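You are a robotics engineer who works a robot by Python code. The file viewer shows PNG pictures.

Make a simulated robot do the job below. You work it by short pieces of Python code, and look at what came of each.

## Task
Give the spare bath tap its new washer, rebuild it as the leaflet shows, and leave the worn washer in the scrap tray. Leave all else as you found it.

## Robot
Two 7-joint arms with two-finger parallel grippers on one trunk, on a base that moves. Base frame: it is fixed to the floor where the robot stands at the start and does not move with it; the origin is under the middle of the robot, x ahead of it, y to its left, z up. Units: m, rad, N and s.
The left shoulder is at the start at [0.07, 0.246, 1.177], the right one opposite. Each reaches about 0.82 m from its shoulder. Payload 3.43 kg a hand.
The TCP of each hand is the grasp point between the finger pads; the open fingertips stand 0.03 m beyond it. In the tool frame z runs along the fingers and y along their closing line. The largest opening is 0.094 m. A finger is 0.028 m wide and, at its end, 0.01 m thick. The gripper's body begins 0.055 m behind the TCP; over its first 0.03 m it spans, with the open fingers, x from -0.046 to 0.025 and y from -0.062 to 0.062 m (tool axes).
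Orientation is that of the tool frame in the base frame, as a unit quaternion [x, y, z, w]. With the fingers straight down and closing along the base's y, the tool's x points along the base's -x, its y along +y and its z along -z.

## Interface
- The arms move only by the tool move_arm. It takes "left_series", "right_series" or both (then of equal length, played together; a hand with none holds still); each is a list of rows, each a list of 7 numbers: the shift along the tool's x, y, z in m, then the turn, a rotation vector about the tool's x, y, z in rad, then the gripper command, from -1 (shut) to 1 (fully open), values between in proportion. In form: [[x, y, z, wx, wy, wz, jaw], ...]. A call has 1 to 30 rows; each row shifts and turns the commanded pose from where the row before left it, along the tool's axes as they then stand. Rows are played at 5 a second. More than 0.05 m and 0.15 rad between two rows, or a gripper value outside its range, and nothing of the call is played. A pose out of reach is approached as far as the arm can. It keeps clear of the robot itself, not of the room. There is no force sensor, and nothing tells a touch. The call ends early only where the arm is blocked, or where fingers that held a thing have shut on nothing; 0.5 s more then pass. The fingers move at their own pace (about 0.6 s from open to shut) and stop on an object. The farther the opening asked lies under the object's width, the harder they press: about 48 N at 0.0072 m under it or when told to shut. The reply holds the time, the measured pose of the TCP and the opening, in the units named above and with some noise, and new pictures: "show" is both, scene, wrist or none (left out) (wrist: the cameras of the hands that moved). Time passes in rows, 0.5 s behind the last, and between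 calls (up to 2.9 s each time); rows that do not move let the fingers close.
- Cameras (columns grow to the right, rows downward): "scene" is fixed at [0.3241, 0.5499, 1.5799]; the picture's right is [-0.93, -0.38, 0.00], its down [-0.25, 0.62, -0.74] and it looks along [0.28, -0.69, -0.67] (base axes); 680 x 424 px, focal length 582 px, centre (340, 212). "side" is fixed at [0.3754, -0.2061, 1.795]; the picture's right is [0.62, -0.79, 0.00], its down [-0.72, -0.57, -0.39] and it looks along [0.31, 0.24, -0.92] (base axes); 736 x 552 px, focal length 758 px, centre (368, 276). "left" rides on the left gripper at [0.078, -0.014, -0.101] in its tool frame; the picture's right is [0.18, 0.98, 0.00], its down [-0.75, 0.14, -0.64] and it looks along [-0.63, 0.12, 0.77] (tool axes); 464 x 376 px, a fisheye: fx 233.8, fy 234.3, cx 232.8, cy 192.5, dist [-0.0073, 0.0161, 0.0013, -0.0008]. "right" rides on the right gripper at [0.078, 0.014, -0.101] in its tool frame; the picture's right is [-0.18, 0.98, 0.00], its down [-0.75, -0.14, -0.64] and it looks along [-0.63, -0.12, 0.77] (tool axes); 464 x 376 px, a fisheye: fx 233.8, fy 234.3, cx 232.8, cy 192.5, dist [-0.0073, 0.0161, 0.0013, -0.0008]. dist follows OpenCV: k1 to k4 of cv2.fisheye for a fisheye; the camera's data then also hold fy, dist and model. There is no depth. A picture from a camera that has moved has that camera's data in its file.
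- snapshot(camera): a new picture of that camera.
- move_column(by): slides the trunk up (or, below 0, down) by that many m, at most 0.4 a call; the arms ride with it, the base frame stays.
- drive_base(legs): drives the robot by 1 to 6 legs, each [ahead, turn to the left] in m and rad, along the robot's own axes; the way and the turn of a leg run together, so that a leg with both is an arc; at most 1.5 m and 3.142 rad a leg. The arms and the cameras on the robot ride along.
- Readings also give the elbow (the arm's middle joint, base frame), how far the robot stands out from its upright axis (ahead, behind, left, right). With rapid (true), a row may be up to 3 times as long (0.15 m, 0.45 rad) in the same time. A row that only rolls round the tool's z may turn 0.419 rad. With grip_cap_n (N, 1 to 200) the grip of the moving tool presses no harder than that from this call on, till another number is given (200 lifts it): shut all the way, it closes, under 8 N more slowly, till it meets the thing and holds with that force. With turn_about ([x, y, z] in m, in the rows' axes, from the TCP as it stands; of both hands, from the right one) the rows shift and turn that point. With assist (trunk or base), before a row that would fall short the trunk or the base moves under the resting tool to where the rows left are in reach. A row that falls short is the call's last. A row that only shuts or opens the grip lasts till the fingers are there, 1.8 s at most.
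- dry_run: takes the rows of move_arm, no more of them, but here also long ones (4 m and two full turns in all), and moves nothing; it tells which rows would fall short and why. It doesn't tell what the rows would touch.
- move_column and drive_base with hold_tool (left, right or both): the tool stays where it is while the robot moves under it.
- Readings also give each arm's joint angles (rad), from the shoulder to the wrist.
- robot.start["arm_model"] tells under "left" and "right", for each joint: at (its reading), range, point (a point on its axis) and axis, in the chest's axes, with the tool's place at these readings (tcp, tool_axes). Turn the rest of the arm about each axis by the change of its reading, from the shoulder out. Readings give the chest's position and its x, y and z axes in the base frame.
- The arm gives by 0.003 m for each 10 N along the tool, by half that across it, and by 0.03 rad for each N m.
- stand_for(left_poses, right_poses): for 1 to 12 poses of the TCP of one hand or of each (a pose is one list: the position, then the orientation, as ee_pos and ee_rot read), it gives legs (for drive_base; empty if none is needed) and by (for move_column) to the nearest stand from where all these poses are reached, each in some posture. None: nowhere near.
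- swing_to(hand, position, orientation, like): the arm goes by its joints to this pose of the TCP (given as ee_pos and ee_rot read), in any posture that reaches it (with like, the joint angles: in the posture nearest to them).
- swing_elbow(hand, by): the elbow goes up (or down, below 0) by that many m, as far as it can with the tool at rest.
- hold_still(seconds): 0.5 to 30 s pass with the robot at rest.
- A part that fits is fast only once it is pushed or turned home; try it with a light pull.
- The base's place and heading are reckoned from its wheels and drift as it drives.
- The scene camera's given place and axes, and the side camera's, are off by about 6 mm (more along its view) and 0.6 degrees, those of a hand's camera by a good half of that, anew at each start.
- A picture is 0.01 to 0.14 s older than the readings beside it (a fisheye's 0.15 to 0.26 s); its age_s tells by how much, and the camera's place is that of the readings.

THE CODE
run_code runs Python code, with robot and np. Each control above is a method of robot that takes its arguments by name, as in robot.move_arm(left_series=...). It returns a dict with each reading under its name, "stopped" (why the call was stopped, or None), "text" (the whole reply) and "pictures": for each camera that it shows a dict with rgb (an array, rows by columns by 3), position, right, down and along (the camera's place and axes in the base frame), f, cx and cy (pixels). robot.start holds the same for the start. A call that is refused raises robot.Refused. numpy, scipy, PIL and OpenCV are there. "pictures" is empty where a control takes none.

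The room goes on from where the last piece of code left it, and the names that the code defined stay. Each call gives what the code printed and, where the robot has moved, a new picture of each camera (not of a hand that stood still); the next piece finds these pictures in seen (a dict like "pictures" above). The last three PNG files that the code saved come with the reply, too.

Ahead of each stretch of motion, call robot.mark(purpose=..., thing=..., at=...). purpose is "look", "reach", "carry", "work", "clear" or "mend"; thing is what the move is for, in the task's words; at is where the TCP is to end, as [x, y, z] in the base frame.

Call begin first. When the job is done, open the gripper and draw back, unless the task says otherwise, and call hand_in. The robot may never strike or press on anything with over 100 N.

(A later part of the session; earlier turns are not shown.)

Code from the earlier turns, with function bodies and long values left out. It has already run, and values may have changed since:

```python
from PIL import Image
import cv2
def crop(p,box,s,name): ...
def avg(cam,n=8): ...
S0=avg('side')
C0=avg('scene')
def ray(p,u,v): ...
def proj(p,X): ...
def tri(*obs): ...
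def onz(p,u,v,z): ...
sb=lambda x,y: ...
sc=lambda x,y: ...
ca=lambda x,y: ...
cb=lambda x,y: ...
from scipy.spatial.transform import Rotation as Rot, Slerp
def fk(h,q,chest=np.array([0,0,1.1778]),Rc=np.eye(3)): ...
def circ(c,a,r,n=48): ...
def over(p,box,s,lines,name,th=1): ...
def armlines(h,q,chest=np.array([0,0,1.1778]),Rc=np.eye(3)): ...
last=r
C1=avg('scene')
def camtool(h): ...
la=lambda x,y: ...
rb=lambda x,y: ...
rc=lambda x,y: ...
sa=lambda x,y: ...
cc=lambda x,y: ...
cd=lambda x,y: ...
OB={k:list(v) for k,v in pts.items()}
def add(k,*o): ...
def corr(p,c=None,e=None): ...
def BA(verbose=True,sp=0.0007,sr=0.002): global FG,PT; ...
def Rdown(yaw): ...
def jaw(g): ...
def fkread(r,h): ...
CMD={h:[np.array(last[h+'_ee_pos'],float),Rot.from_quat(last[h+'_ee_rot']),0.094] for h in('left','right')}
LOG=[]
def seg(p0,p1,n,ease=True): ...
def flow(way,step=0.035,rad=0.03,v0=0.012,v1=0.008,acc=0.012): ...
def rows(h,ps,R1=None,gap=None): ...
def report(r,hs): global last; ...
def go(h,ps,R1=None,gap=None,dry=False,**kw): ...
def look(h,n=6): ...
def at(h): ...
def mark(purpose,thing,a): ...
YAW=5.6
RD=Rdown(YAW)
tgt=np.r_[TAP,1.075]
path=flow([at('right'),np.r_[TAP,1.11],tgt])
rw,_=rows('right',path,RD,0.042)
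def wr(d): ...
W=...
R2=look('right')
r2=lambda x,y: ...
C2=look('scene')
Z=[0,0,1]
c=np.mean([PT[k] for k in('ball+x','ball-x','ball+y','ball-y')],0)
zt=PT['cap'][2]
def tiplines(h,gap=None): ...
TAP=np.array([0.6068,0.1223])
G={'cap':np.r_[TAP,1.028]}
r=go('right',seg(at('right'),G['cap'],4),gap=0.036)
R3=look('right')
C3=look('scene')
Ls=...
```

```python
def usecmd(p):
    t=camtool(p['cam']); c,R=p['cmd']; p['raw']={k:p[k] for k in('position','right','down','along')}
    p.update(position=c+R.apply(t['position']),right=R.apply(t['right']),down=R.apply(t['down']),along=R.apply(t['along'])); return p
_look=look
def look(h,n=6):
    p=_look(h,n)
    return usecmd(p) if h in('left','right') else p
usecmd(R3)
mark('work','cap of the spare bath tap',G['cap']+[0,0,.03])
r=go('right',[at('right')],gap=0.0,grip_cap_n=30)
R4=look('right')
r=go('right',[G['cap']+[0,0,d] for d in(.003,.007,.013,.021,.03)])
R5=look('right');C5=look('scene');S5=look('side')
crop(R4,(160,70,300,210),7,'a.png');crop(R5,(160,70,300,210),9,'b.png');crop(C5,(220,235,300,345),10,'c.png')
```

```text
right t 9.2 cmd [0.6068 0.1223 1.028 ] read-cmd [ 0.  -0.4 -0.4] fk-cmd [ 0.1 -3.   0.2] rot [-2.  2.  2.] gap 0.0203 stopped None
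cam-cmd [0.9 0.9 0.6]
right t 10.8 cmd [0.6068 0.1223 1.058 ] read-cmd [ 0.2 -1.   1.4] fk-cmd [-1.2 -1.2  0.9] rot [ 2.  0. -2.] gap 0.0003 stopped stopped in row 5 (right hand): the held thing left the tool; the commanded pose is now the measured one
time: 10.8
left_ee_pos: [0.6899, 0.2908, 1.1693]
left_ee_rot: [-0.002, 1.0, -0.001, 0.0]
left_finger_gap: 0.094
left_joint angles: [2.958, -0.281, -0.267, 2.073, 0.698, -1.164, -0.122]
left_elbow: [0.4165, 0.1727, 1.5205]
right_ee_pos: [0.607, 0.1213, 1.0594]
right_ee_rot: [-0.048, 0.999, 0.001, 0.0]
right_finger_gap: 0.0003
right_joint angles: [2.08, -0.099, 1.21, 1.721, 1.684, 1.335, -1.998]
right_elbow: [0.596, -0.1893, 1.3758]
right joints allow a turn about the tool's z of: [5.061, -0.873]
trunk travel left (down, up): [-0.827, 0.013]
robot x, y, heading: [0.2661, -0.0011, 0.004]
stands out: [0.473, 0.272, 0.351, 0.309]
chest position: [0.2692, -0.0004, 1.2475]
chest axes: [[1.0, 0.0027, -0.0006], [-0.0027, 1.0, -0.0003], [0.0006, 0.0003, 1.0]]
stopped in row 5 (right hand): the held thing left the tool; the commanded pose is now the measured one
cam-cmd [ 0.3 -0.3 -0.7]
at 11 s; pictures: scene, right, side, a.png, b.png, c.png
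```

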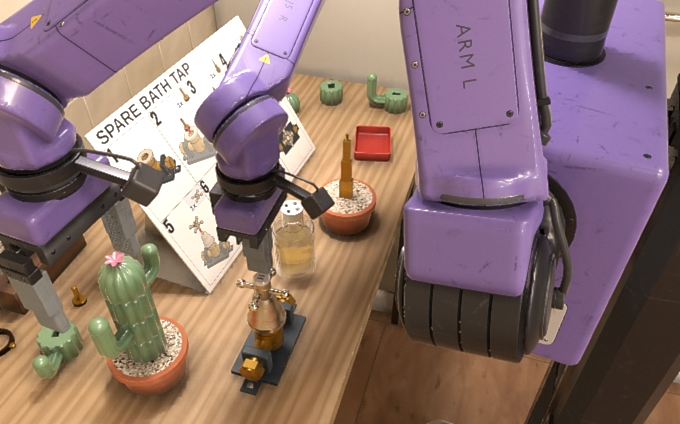

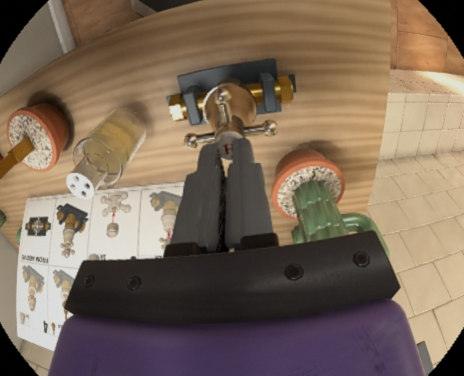

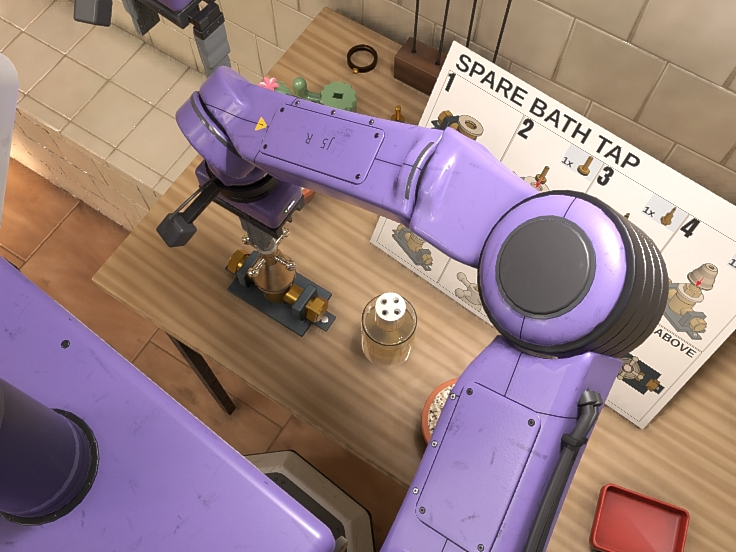

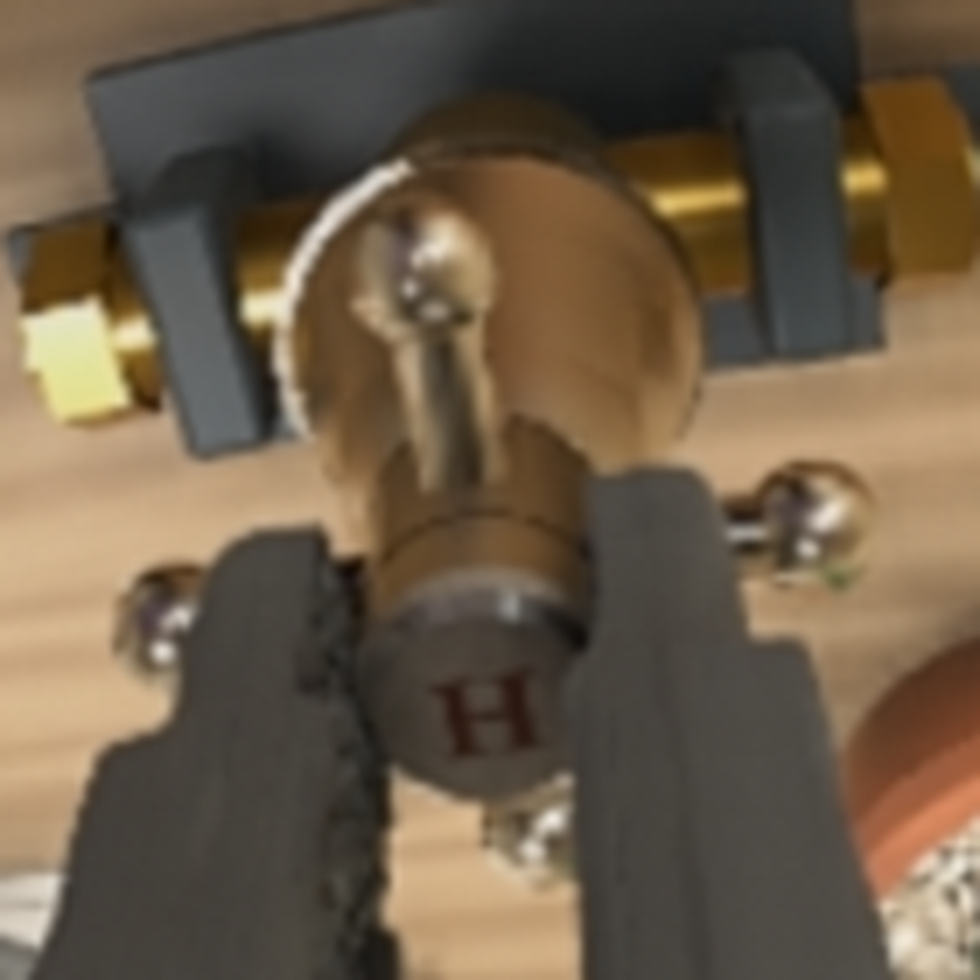

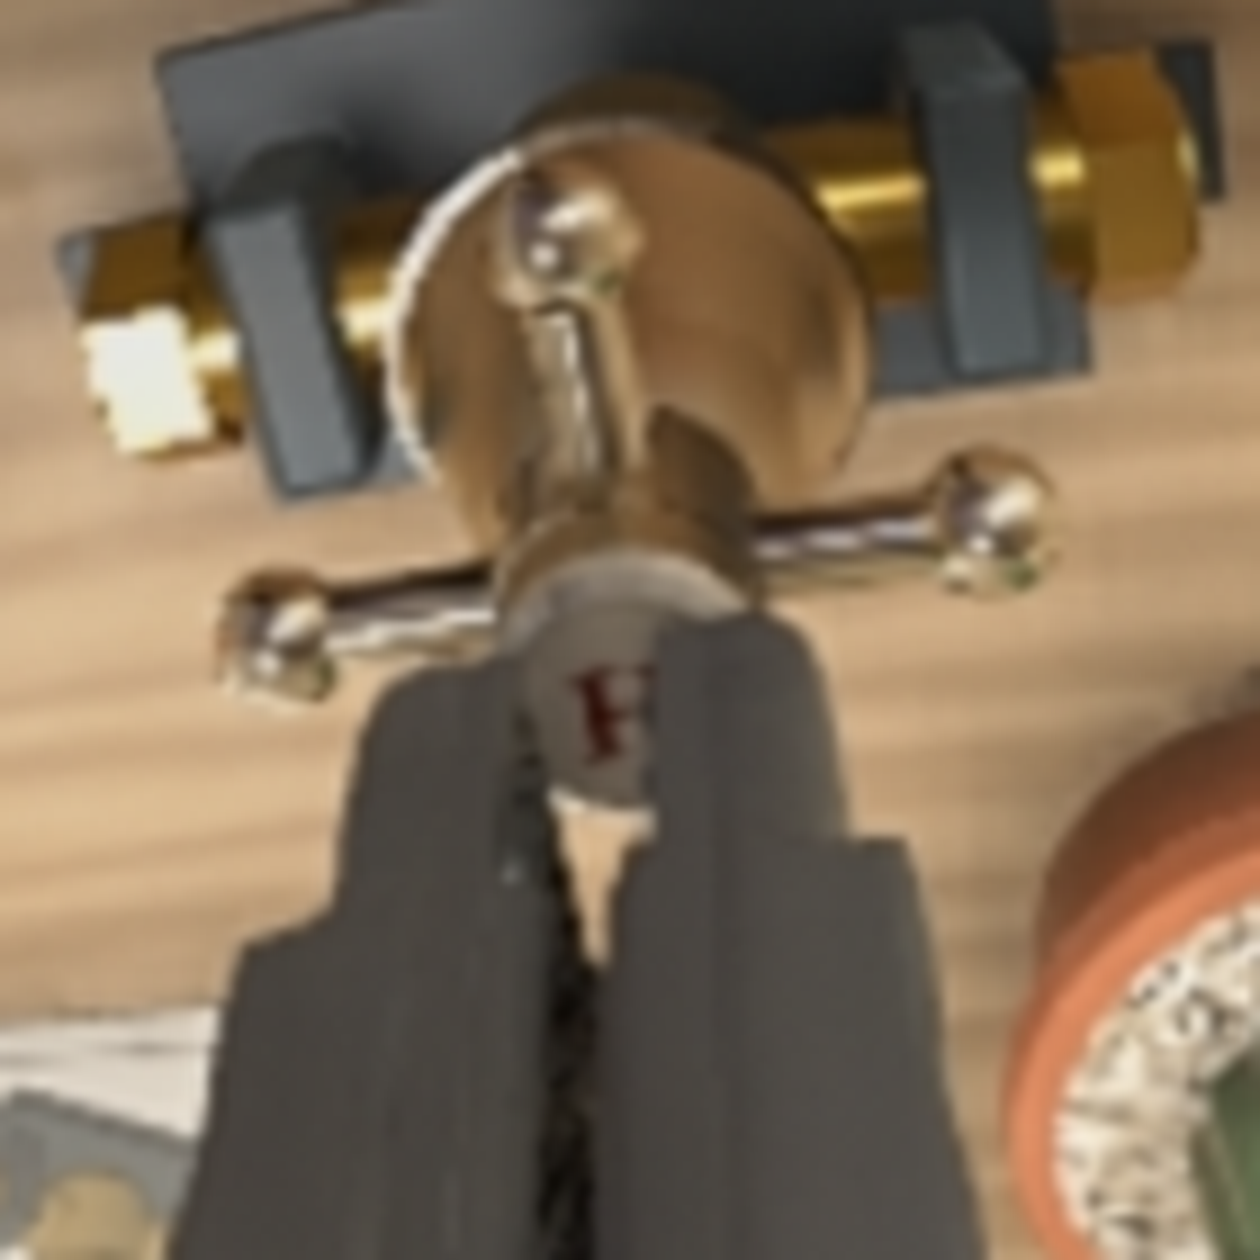

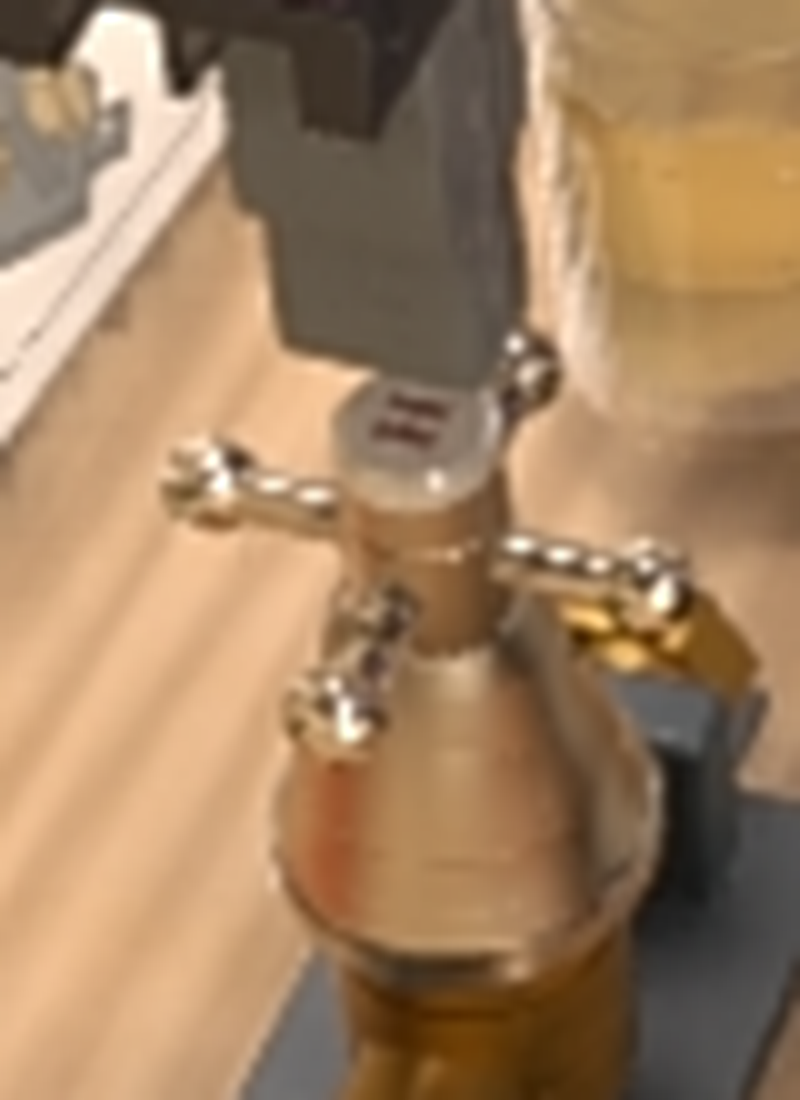

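```python
def pair(ps,box,s,name):
    ims=[np.array(Image.fromarray(p['rgb']).crop(box).resize((int((box[2]-box[0])*s),int((box[3]-box[1])*s)),Image.LANCZOS)) for p in ps]
    Image.fromarray(np.hstack(ims)).save(name)
C5b=look('scene',10)
pair([C2,C5b],(232,262,296,342),12,'a.png')
o=PT['leafTL']; ex=PT['leafBR']-PT['leafBL']; ey=PT['leafBL']-PT['leafTL']
def rect(p,u0,u1,v0,v1,W):
    H=int(W*(v1-v0)*np.linalg.norm(ey)/((u1-u0)*np.linalg.norm(ex)))
    U,V=np.meshgrid(np.linspace(u0,u1,W),np.linspace(v0,v1,H)); X=o+U[...,None]*ex+V[...,None]*ey
    uv=(proj(corr(p),X)-.5).astype(np.float32); return cv2.remap(p['rgb'],uv[...,0],uv[...,1],cv2.INTER_LANCZOS4)
Image.fromarray(rect(S0,0,1,0.08,.56,2000)).save('b.png'); Image.fromarray(rect(S0,0,.76,.52,1,1900)).save('c.png')
```

```text
at 11 s; pictures: a.png, b.png, c.png
```

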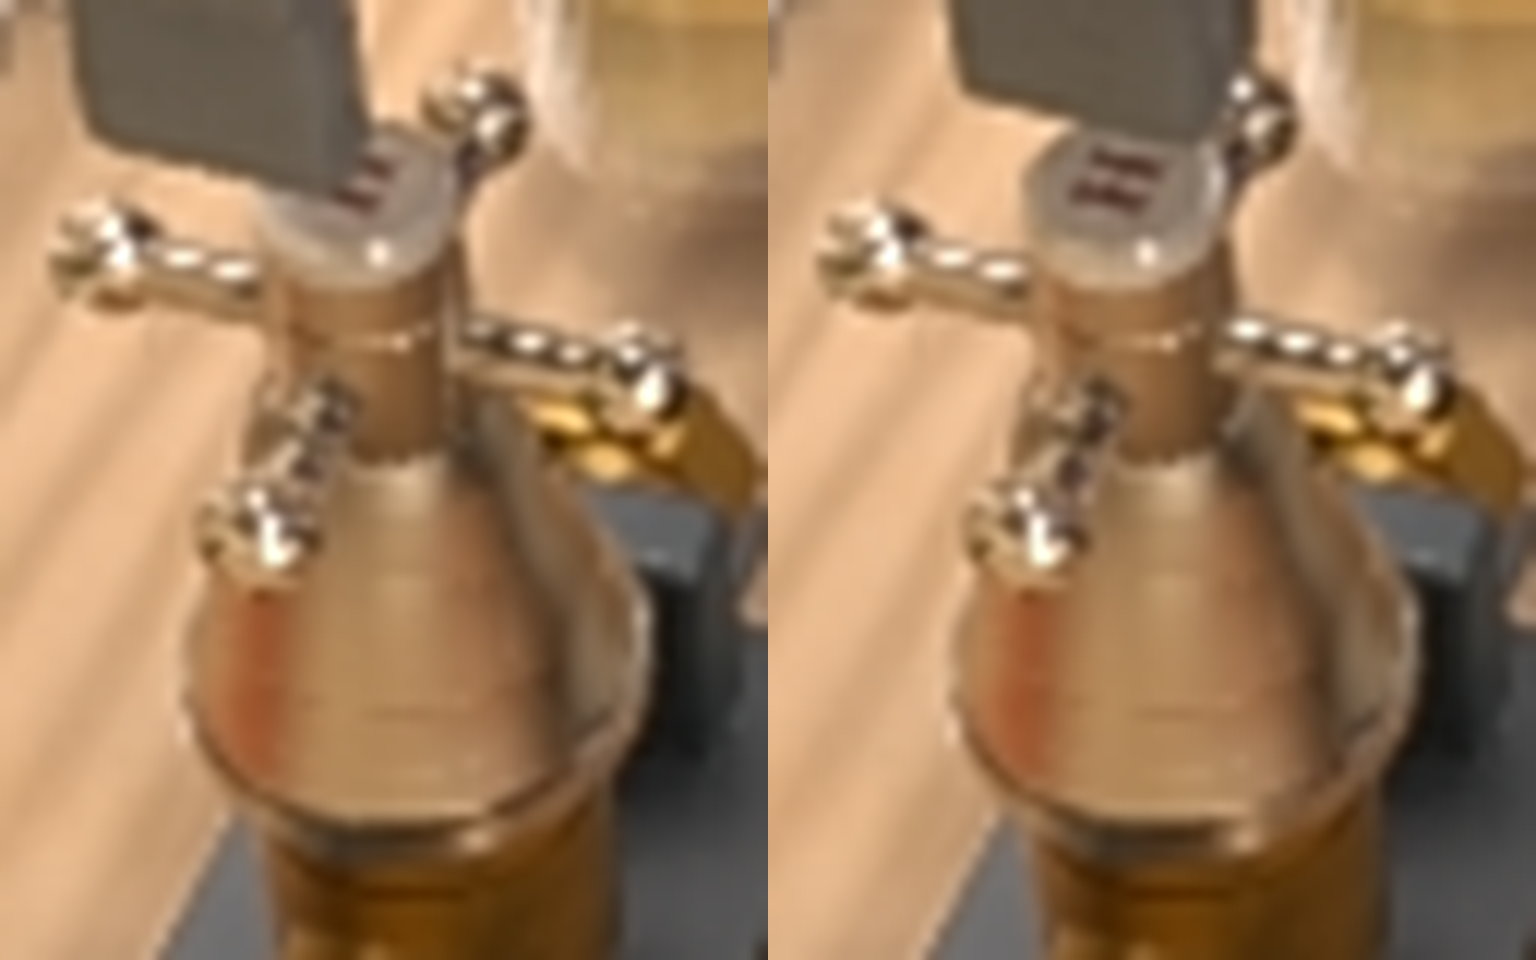

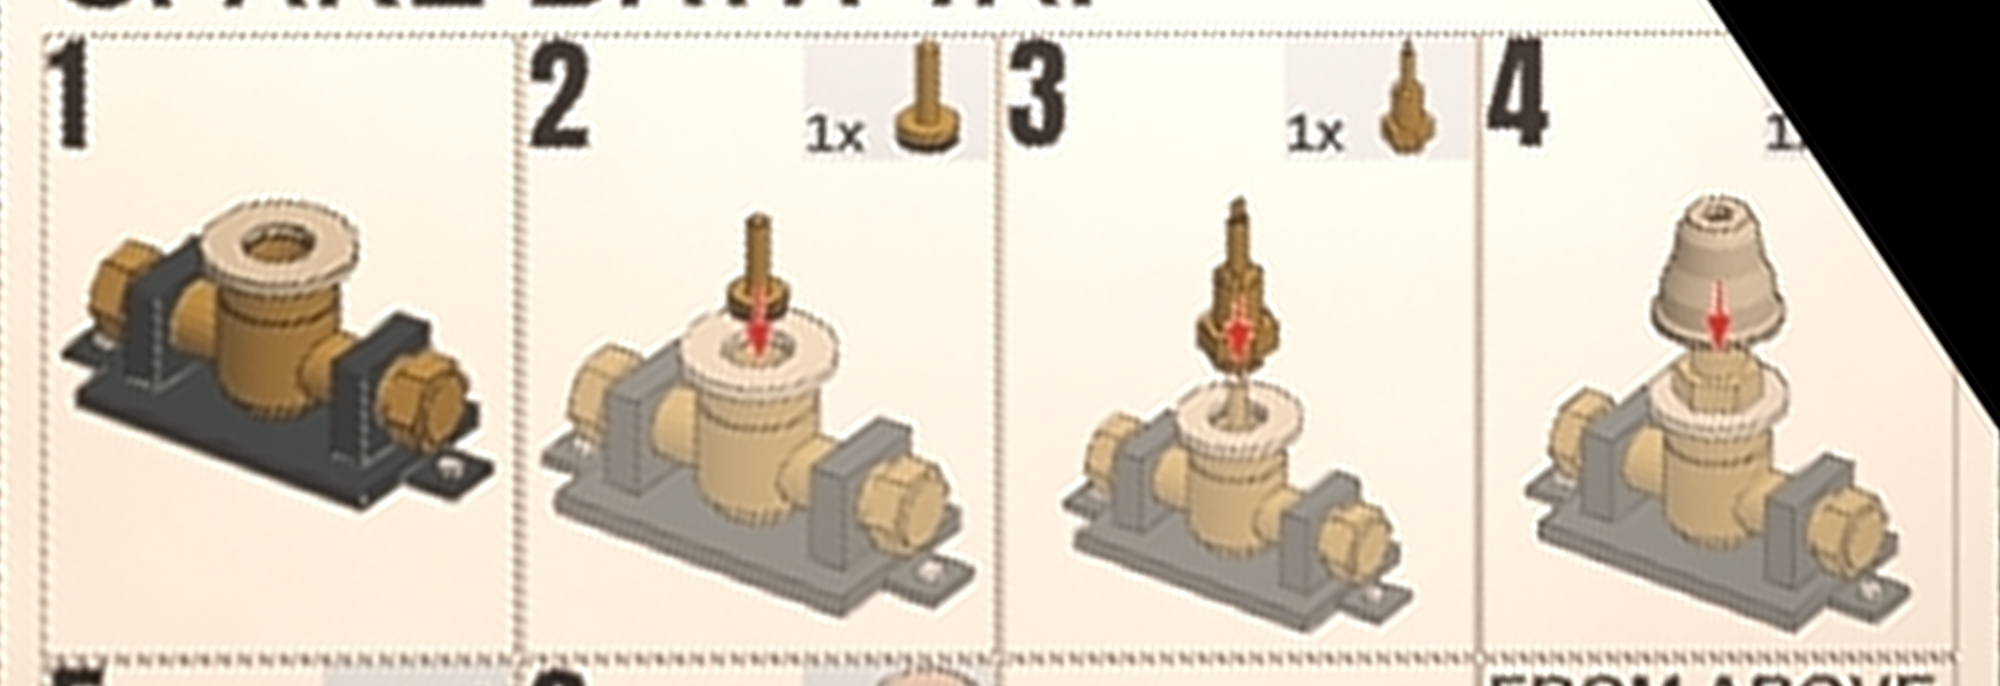

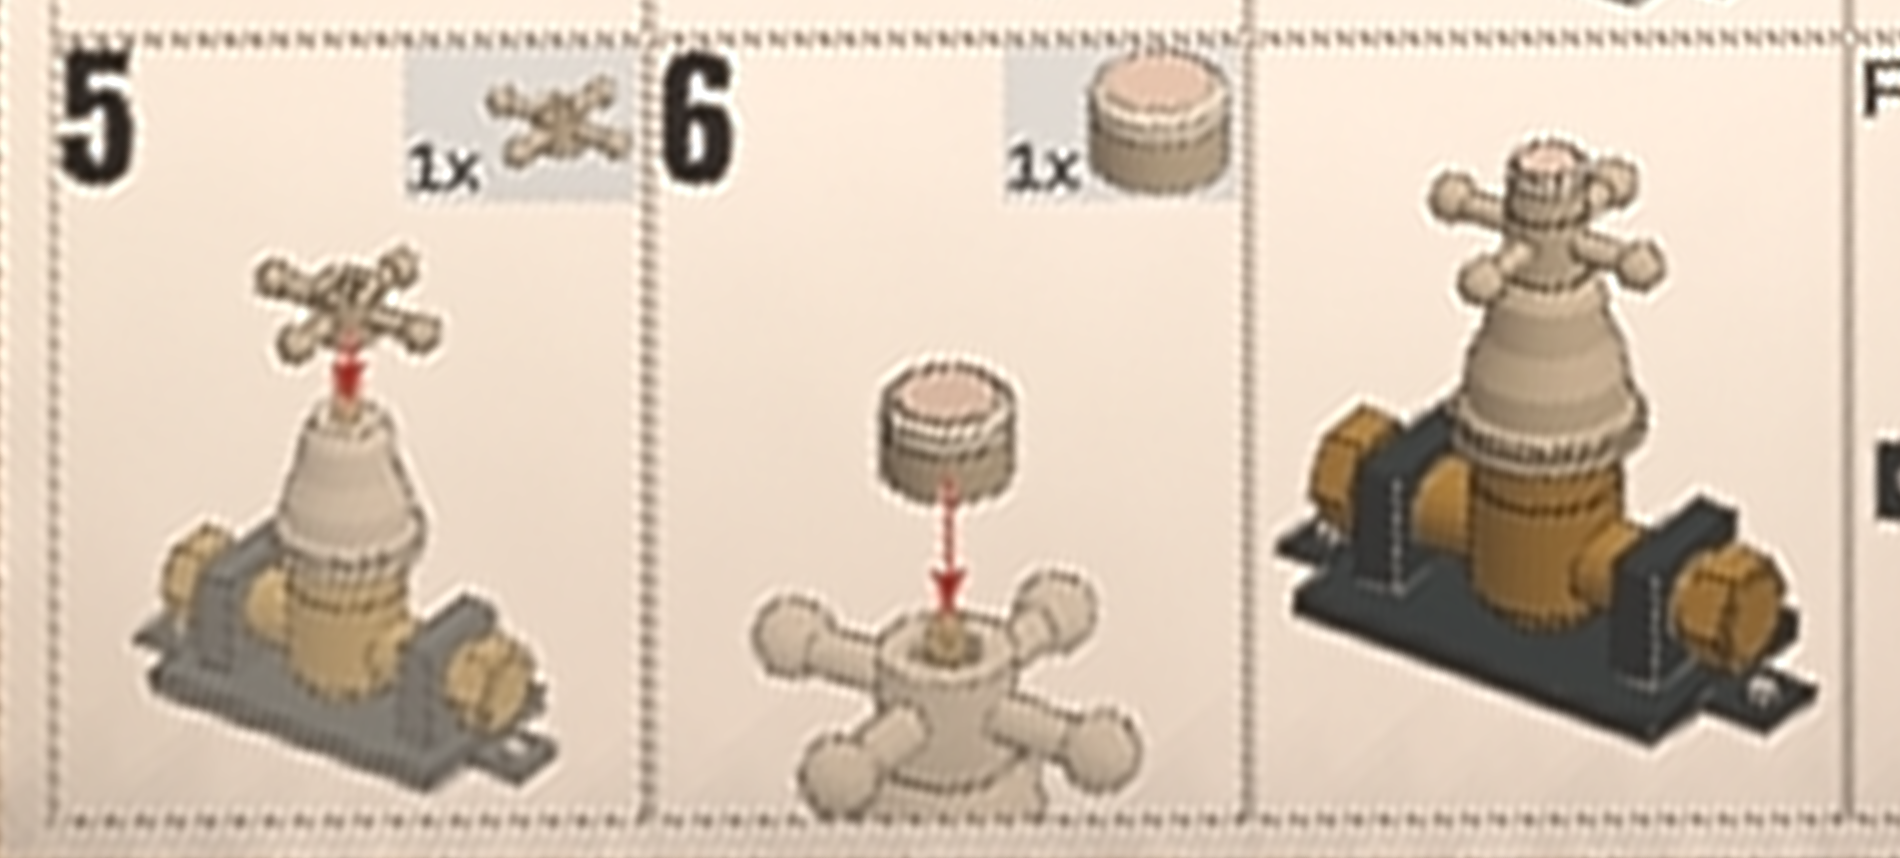

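```python
R5b=look('right'); print(R5b['age_s'],R5['age_s'])
pair([R5,R5b],(180,110,280,260),7,'a.png')
o_,d_=ray(corr(C0),420+1075/7,450/7); print([(o_+d_*(y-o_[1])/d_[1]-[.409,-.1104,1.1515]).round(3) for y in(-0.08,-0.095,-0.11)])
print(tri((corr(C3),333,221),(corr(look('side')),157,232)) if False else '')
print(tri((corr(C5),333,202),(corr(S5),156,231))[0]-at('right'))
crop(S5,(140,170,340,340),6,'b.png')
```

```text
cam-cmd [ 0.3 -0.3 -0.7]
0.254 0.254
[array([-0.102,  0.03 ,  0.119]), array([-0.103,  0.015,  0.112]), array([-0.103,  0.   ,  0.105])]

[-0.105   0.0132  0.1253]
at 11 s; pictures: a.png, b.png
```

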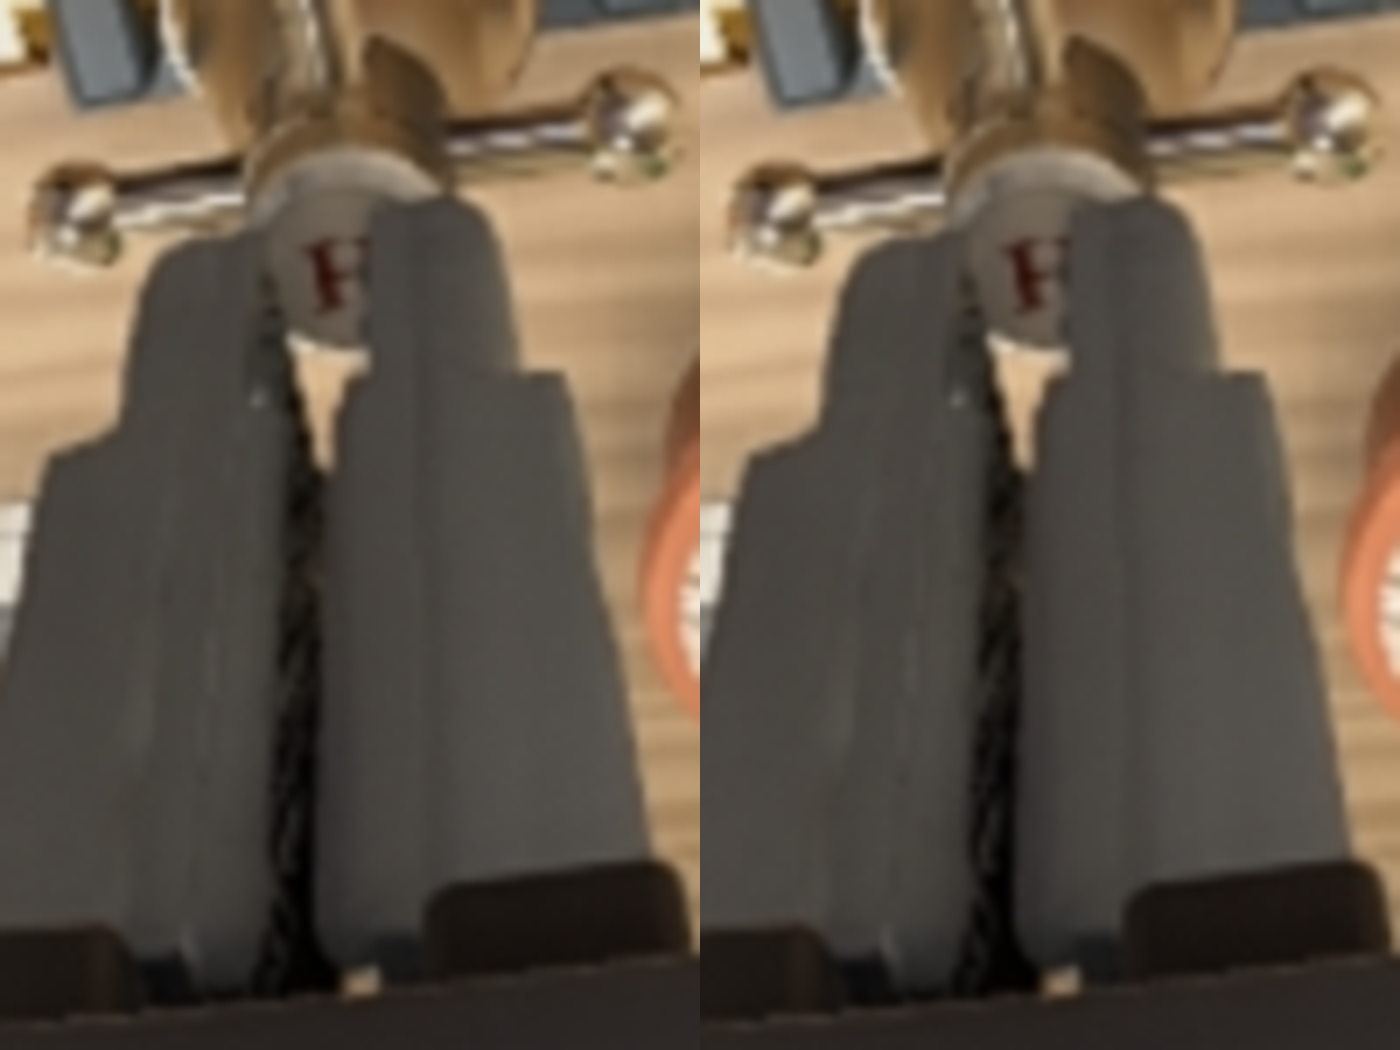

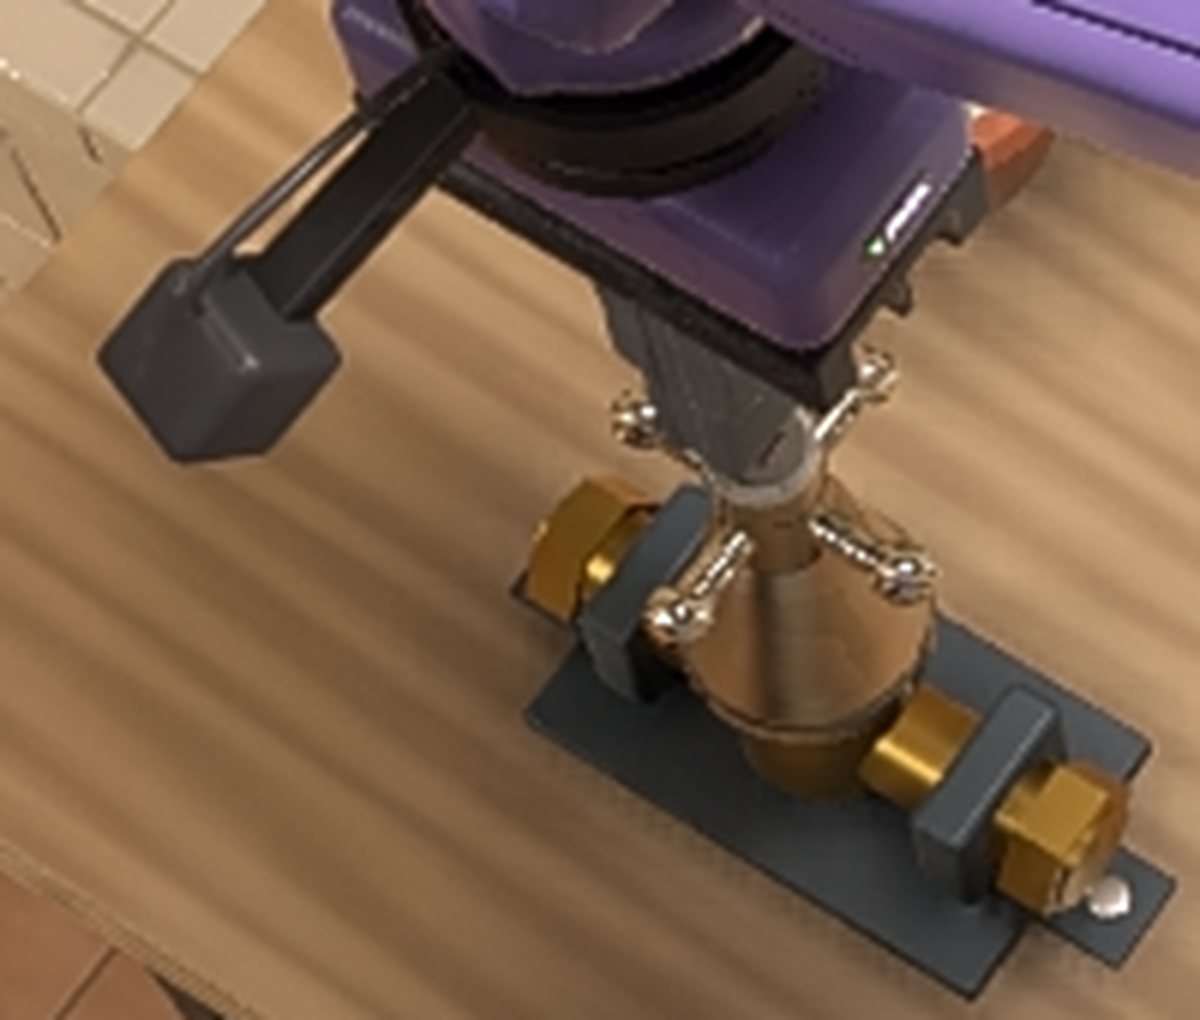

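```python
for k in OB: OB[k]=[o for o in OB[k] if o[0] is not R2]
over(corr(R4),(160,50,310,210),9,[PT[k] for k in('cap','ball+x','ball-x','ball+y','ball-y','plate-x+y','plate-x-y','plate+x+y')]+[circ([*TAP,zt-.013],Z,.011)],'a.png')
over(corr(R4),(0,100,240,376),5,[PT[k] for k in('shaker','leafBL','leafBR','spike')],'b.png')
```

```text
at 11 s; pictures: a.png, b.png
```

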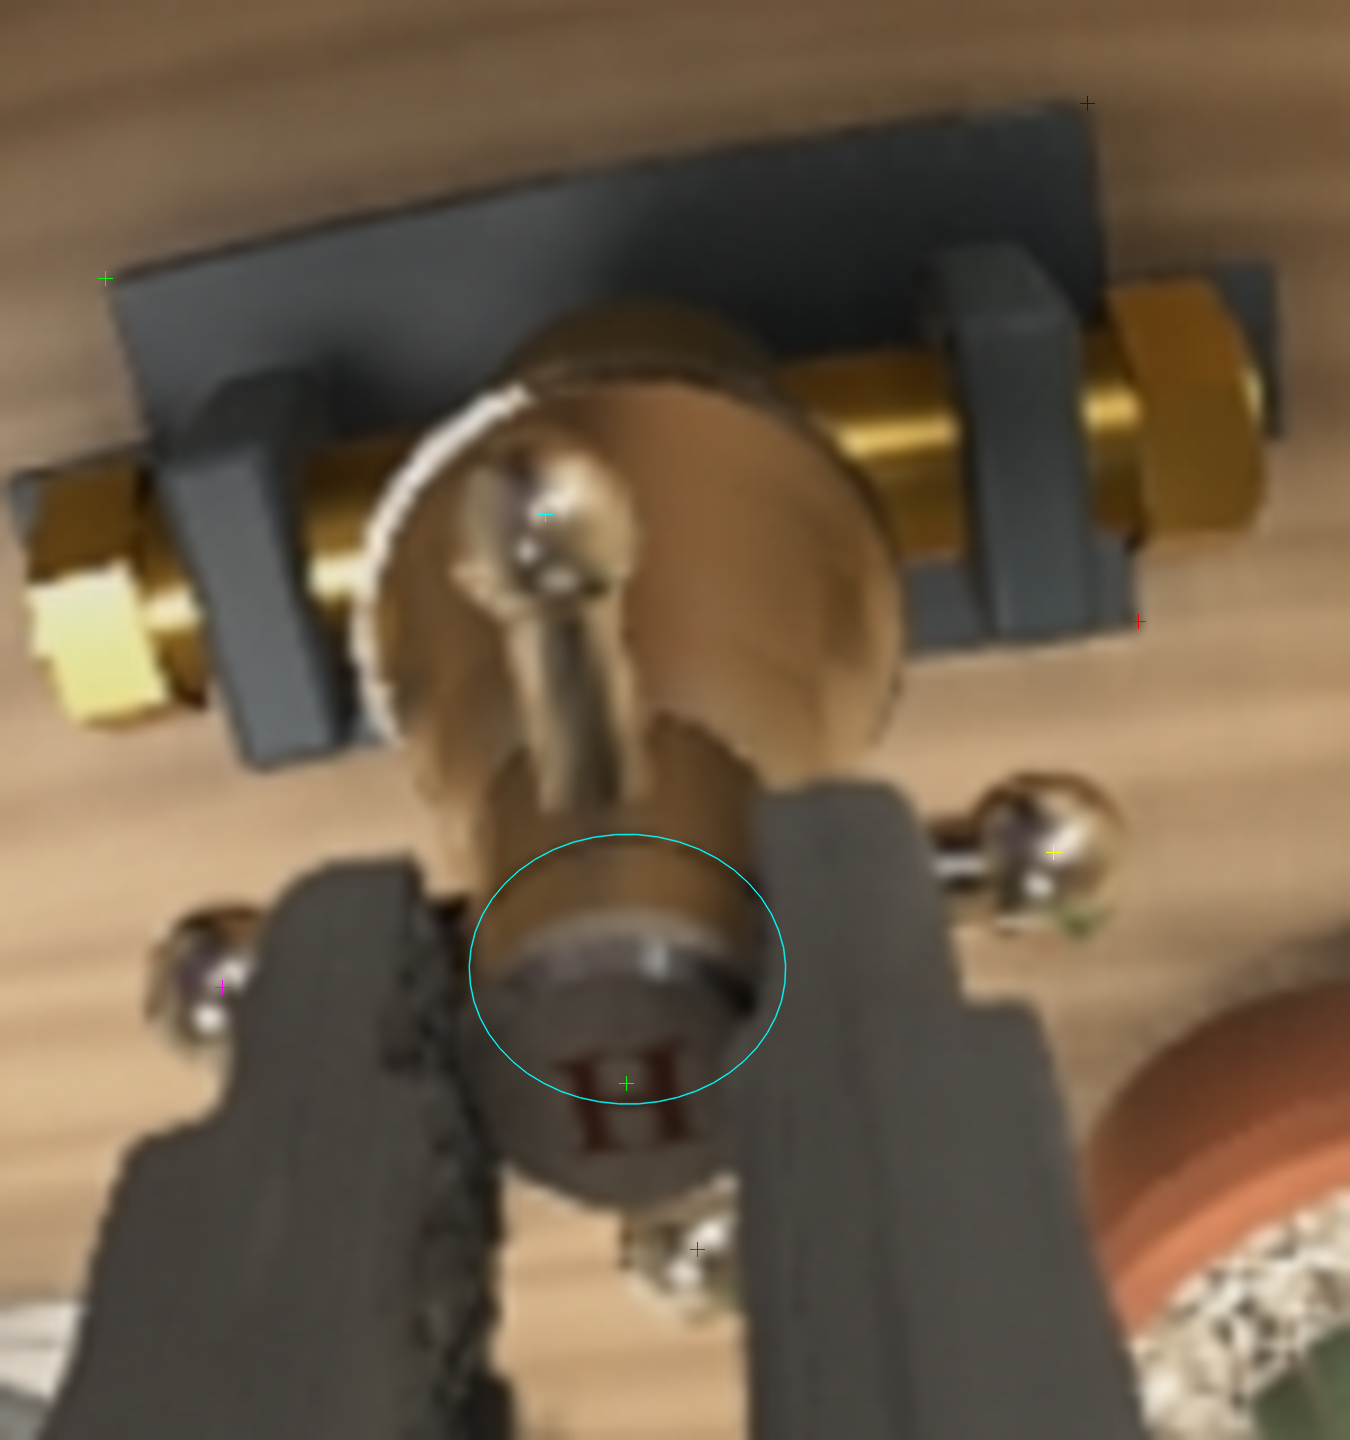

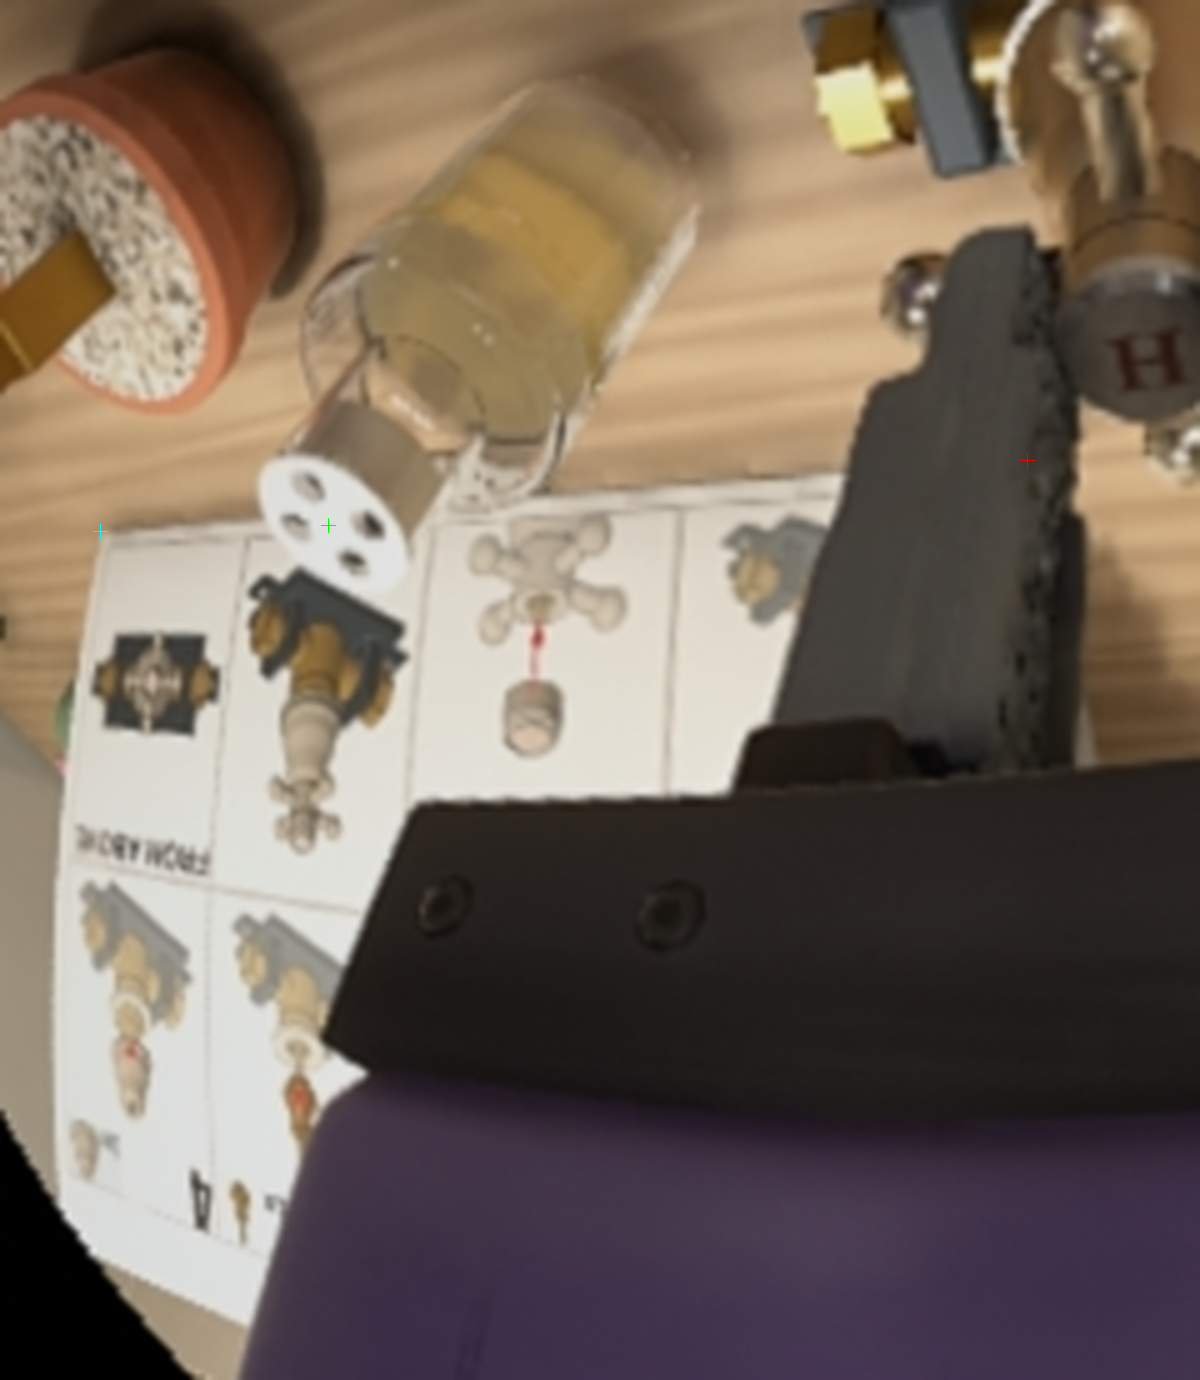

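```python
r4=lambda x,y:(R4,160+x/9,50+y/9)
add('ball+y',r4(1050,851));add('ball-x',r4(548,520));add('ball-y',r4(224,985));add('plate-x-y',r4(107,280));add('plate-x+y',r4(1088,103));add('plate+x+y',r4(1140,627));add('shaker',(R4,331/5,100+523/5));add('leafBR',(R4,101/5,100+531/5))
BA(False); print(np.mean([PT[k] for k in('ball+x','ball-x','ball+y','ball-y')],0),PT['cap'],PT['plate-x+y'])
mark('mend','cap of the spare bath tap',G['cap'])
p0=at('right'); ps=[p0,p0-[0,0,.002],p0-[0,0,.006],p0-[0,0,.012],p0-[0,0,.02],p0-[0,0,.027],G['cap'],G['cap']]
Rs=[Rdown(YAW-a) for a in(23,46,69,90,90,90,90,90)]
try:
    r=go('right',ps,Rs,gap=[0.034]*8)
except robot.Refused as e: print(e)
def tapover(p,name,box=(150,60,310,220),s=8,extra=[]):
    over(corr(p),box,s,[PT[k] for k in('cap','ball+x','ball-x','ball+y','ball-y','plate-x+y','plate-x-y','plate+x+y','plate+x-y','screw+y','screw-y')]+extra,name)
R6=look('right'); tapover(R6,'a.png',box=(140,20,320,220),s=7)
```

```text
[0.60705461 0.12242391 0.98664573] [0.60713871 0.12236151 1.00774679] [0.5673738  0.17856182 0.86637256]
row 2 steps farther than a row can; nothing moved
cam-cmd [ 0.3 -0.3 -0.7]
at 11 s; pictures: scene, side, a.png
```

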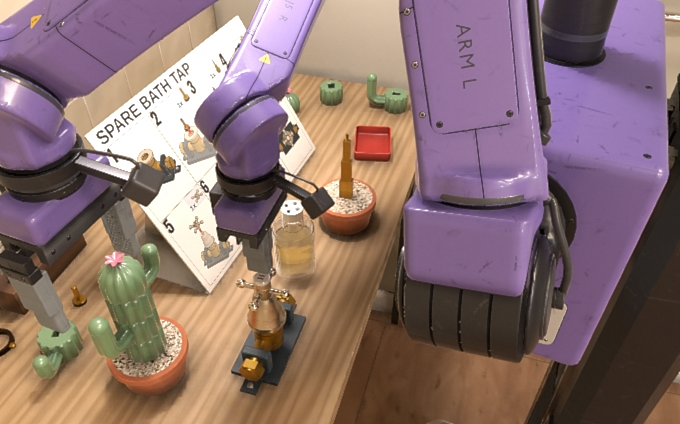

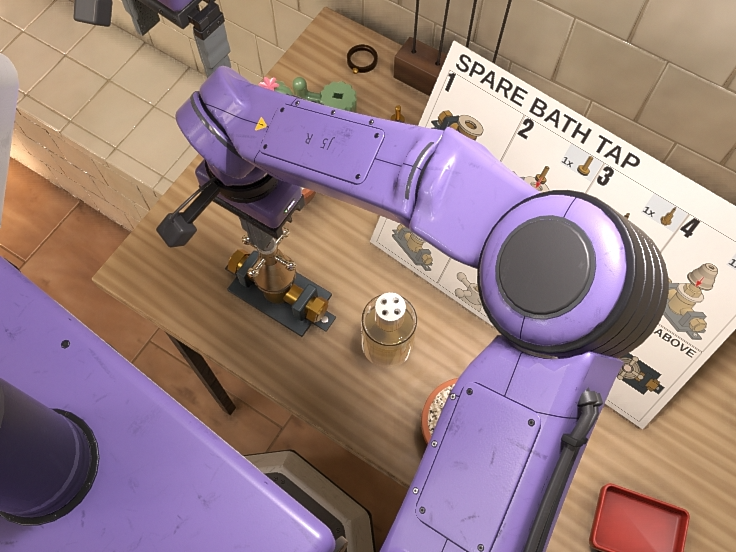

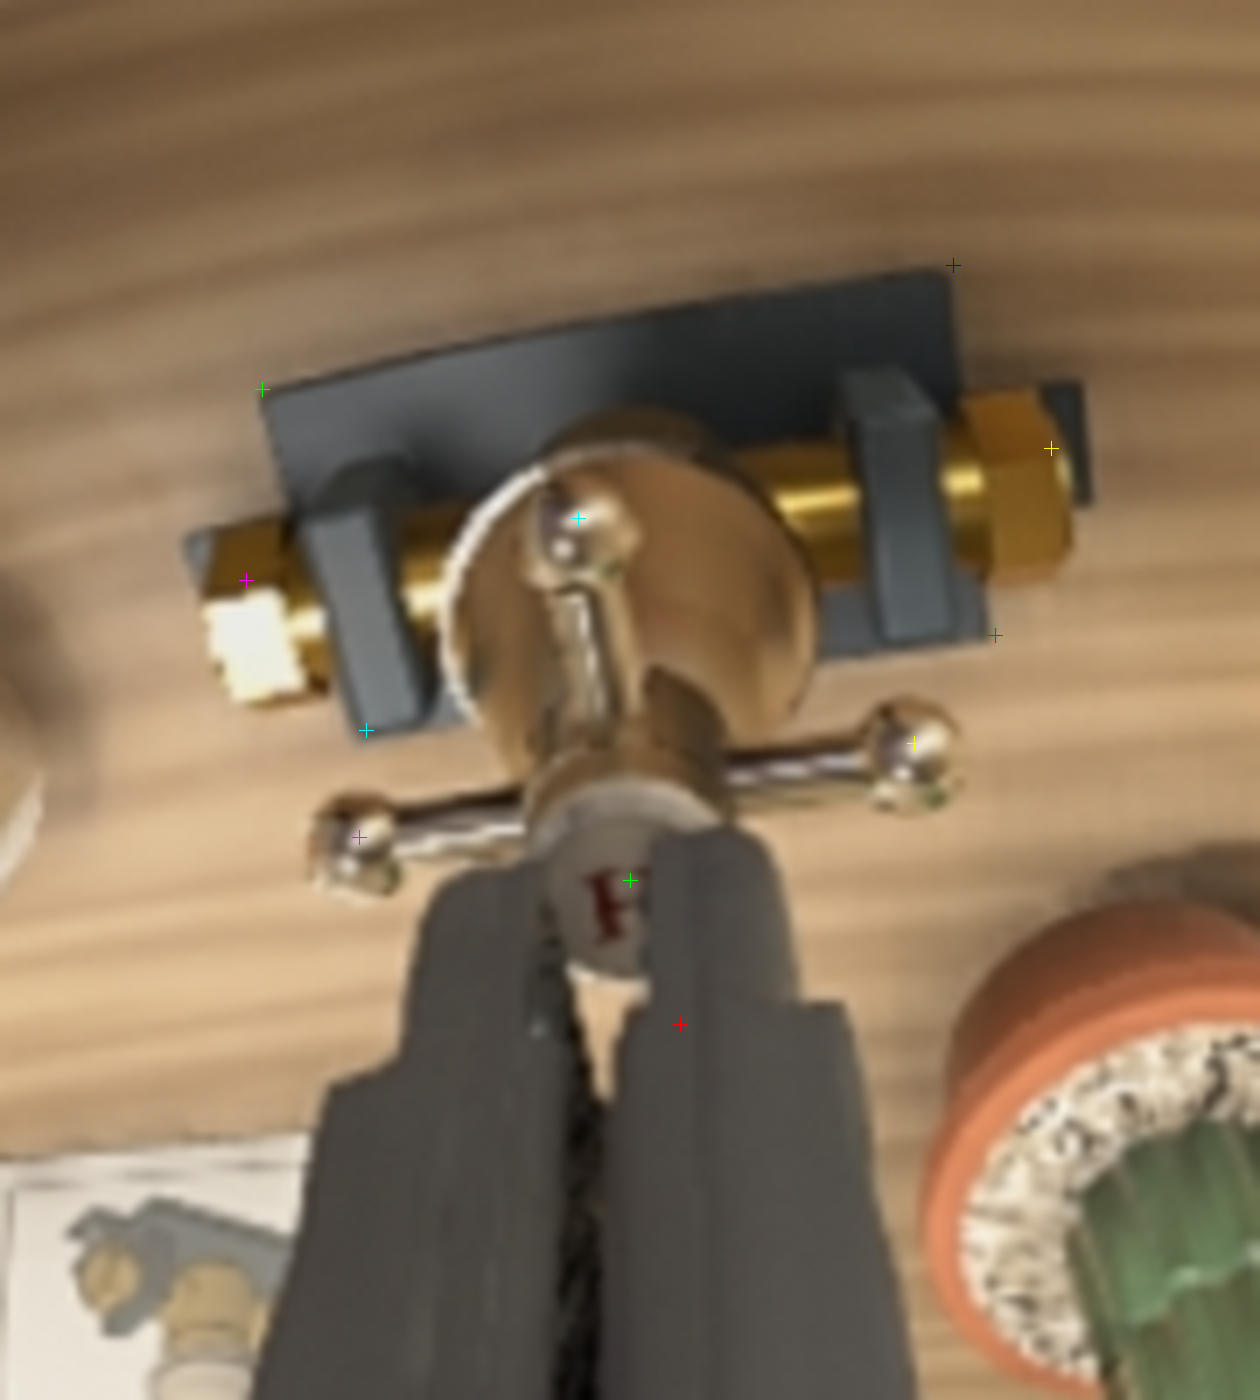

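```python
_rows=rows
def rows(h,ps,R1=None,gap=None):
    rw,new=_rows(h,ps,R1,gap)
    return [[0.0 if abs(x)<1e-9 else x for x in r_] for r_ in rw],new
p0=at('right'); ps=[p0,p0,p0,p0-[0,0,.008],p0-[0,0,.018],p0-[0,0,.026],G['cap'],G['cap']]
Rs=[Rdown(YAW-a) for a in(23,46,69,77,85,90,90,90)]
r=go('right',ps,Rs,gap=[0.034]*8)
R6=look('right'); tapover(R6,'a.png',box=(140,20,320,220),s=7)
```

```text
right t 12.7 cmd [0.6068 0.1223 1.028 ] read-cmd [ 0.  -0.1  1.5] fk-cmd [-1.4 -2.   1.8] rot [-3.  3.  1.] gap 0.034 stopped None
cam-cmd [ 1.2 -1.1  0. ]
at 13 s; pictures: scene, right, side, a.png
```

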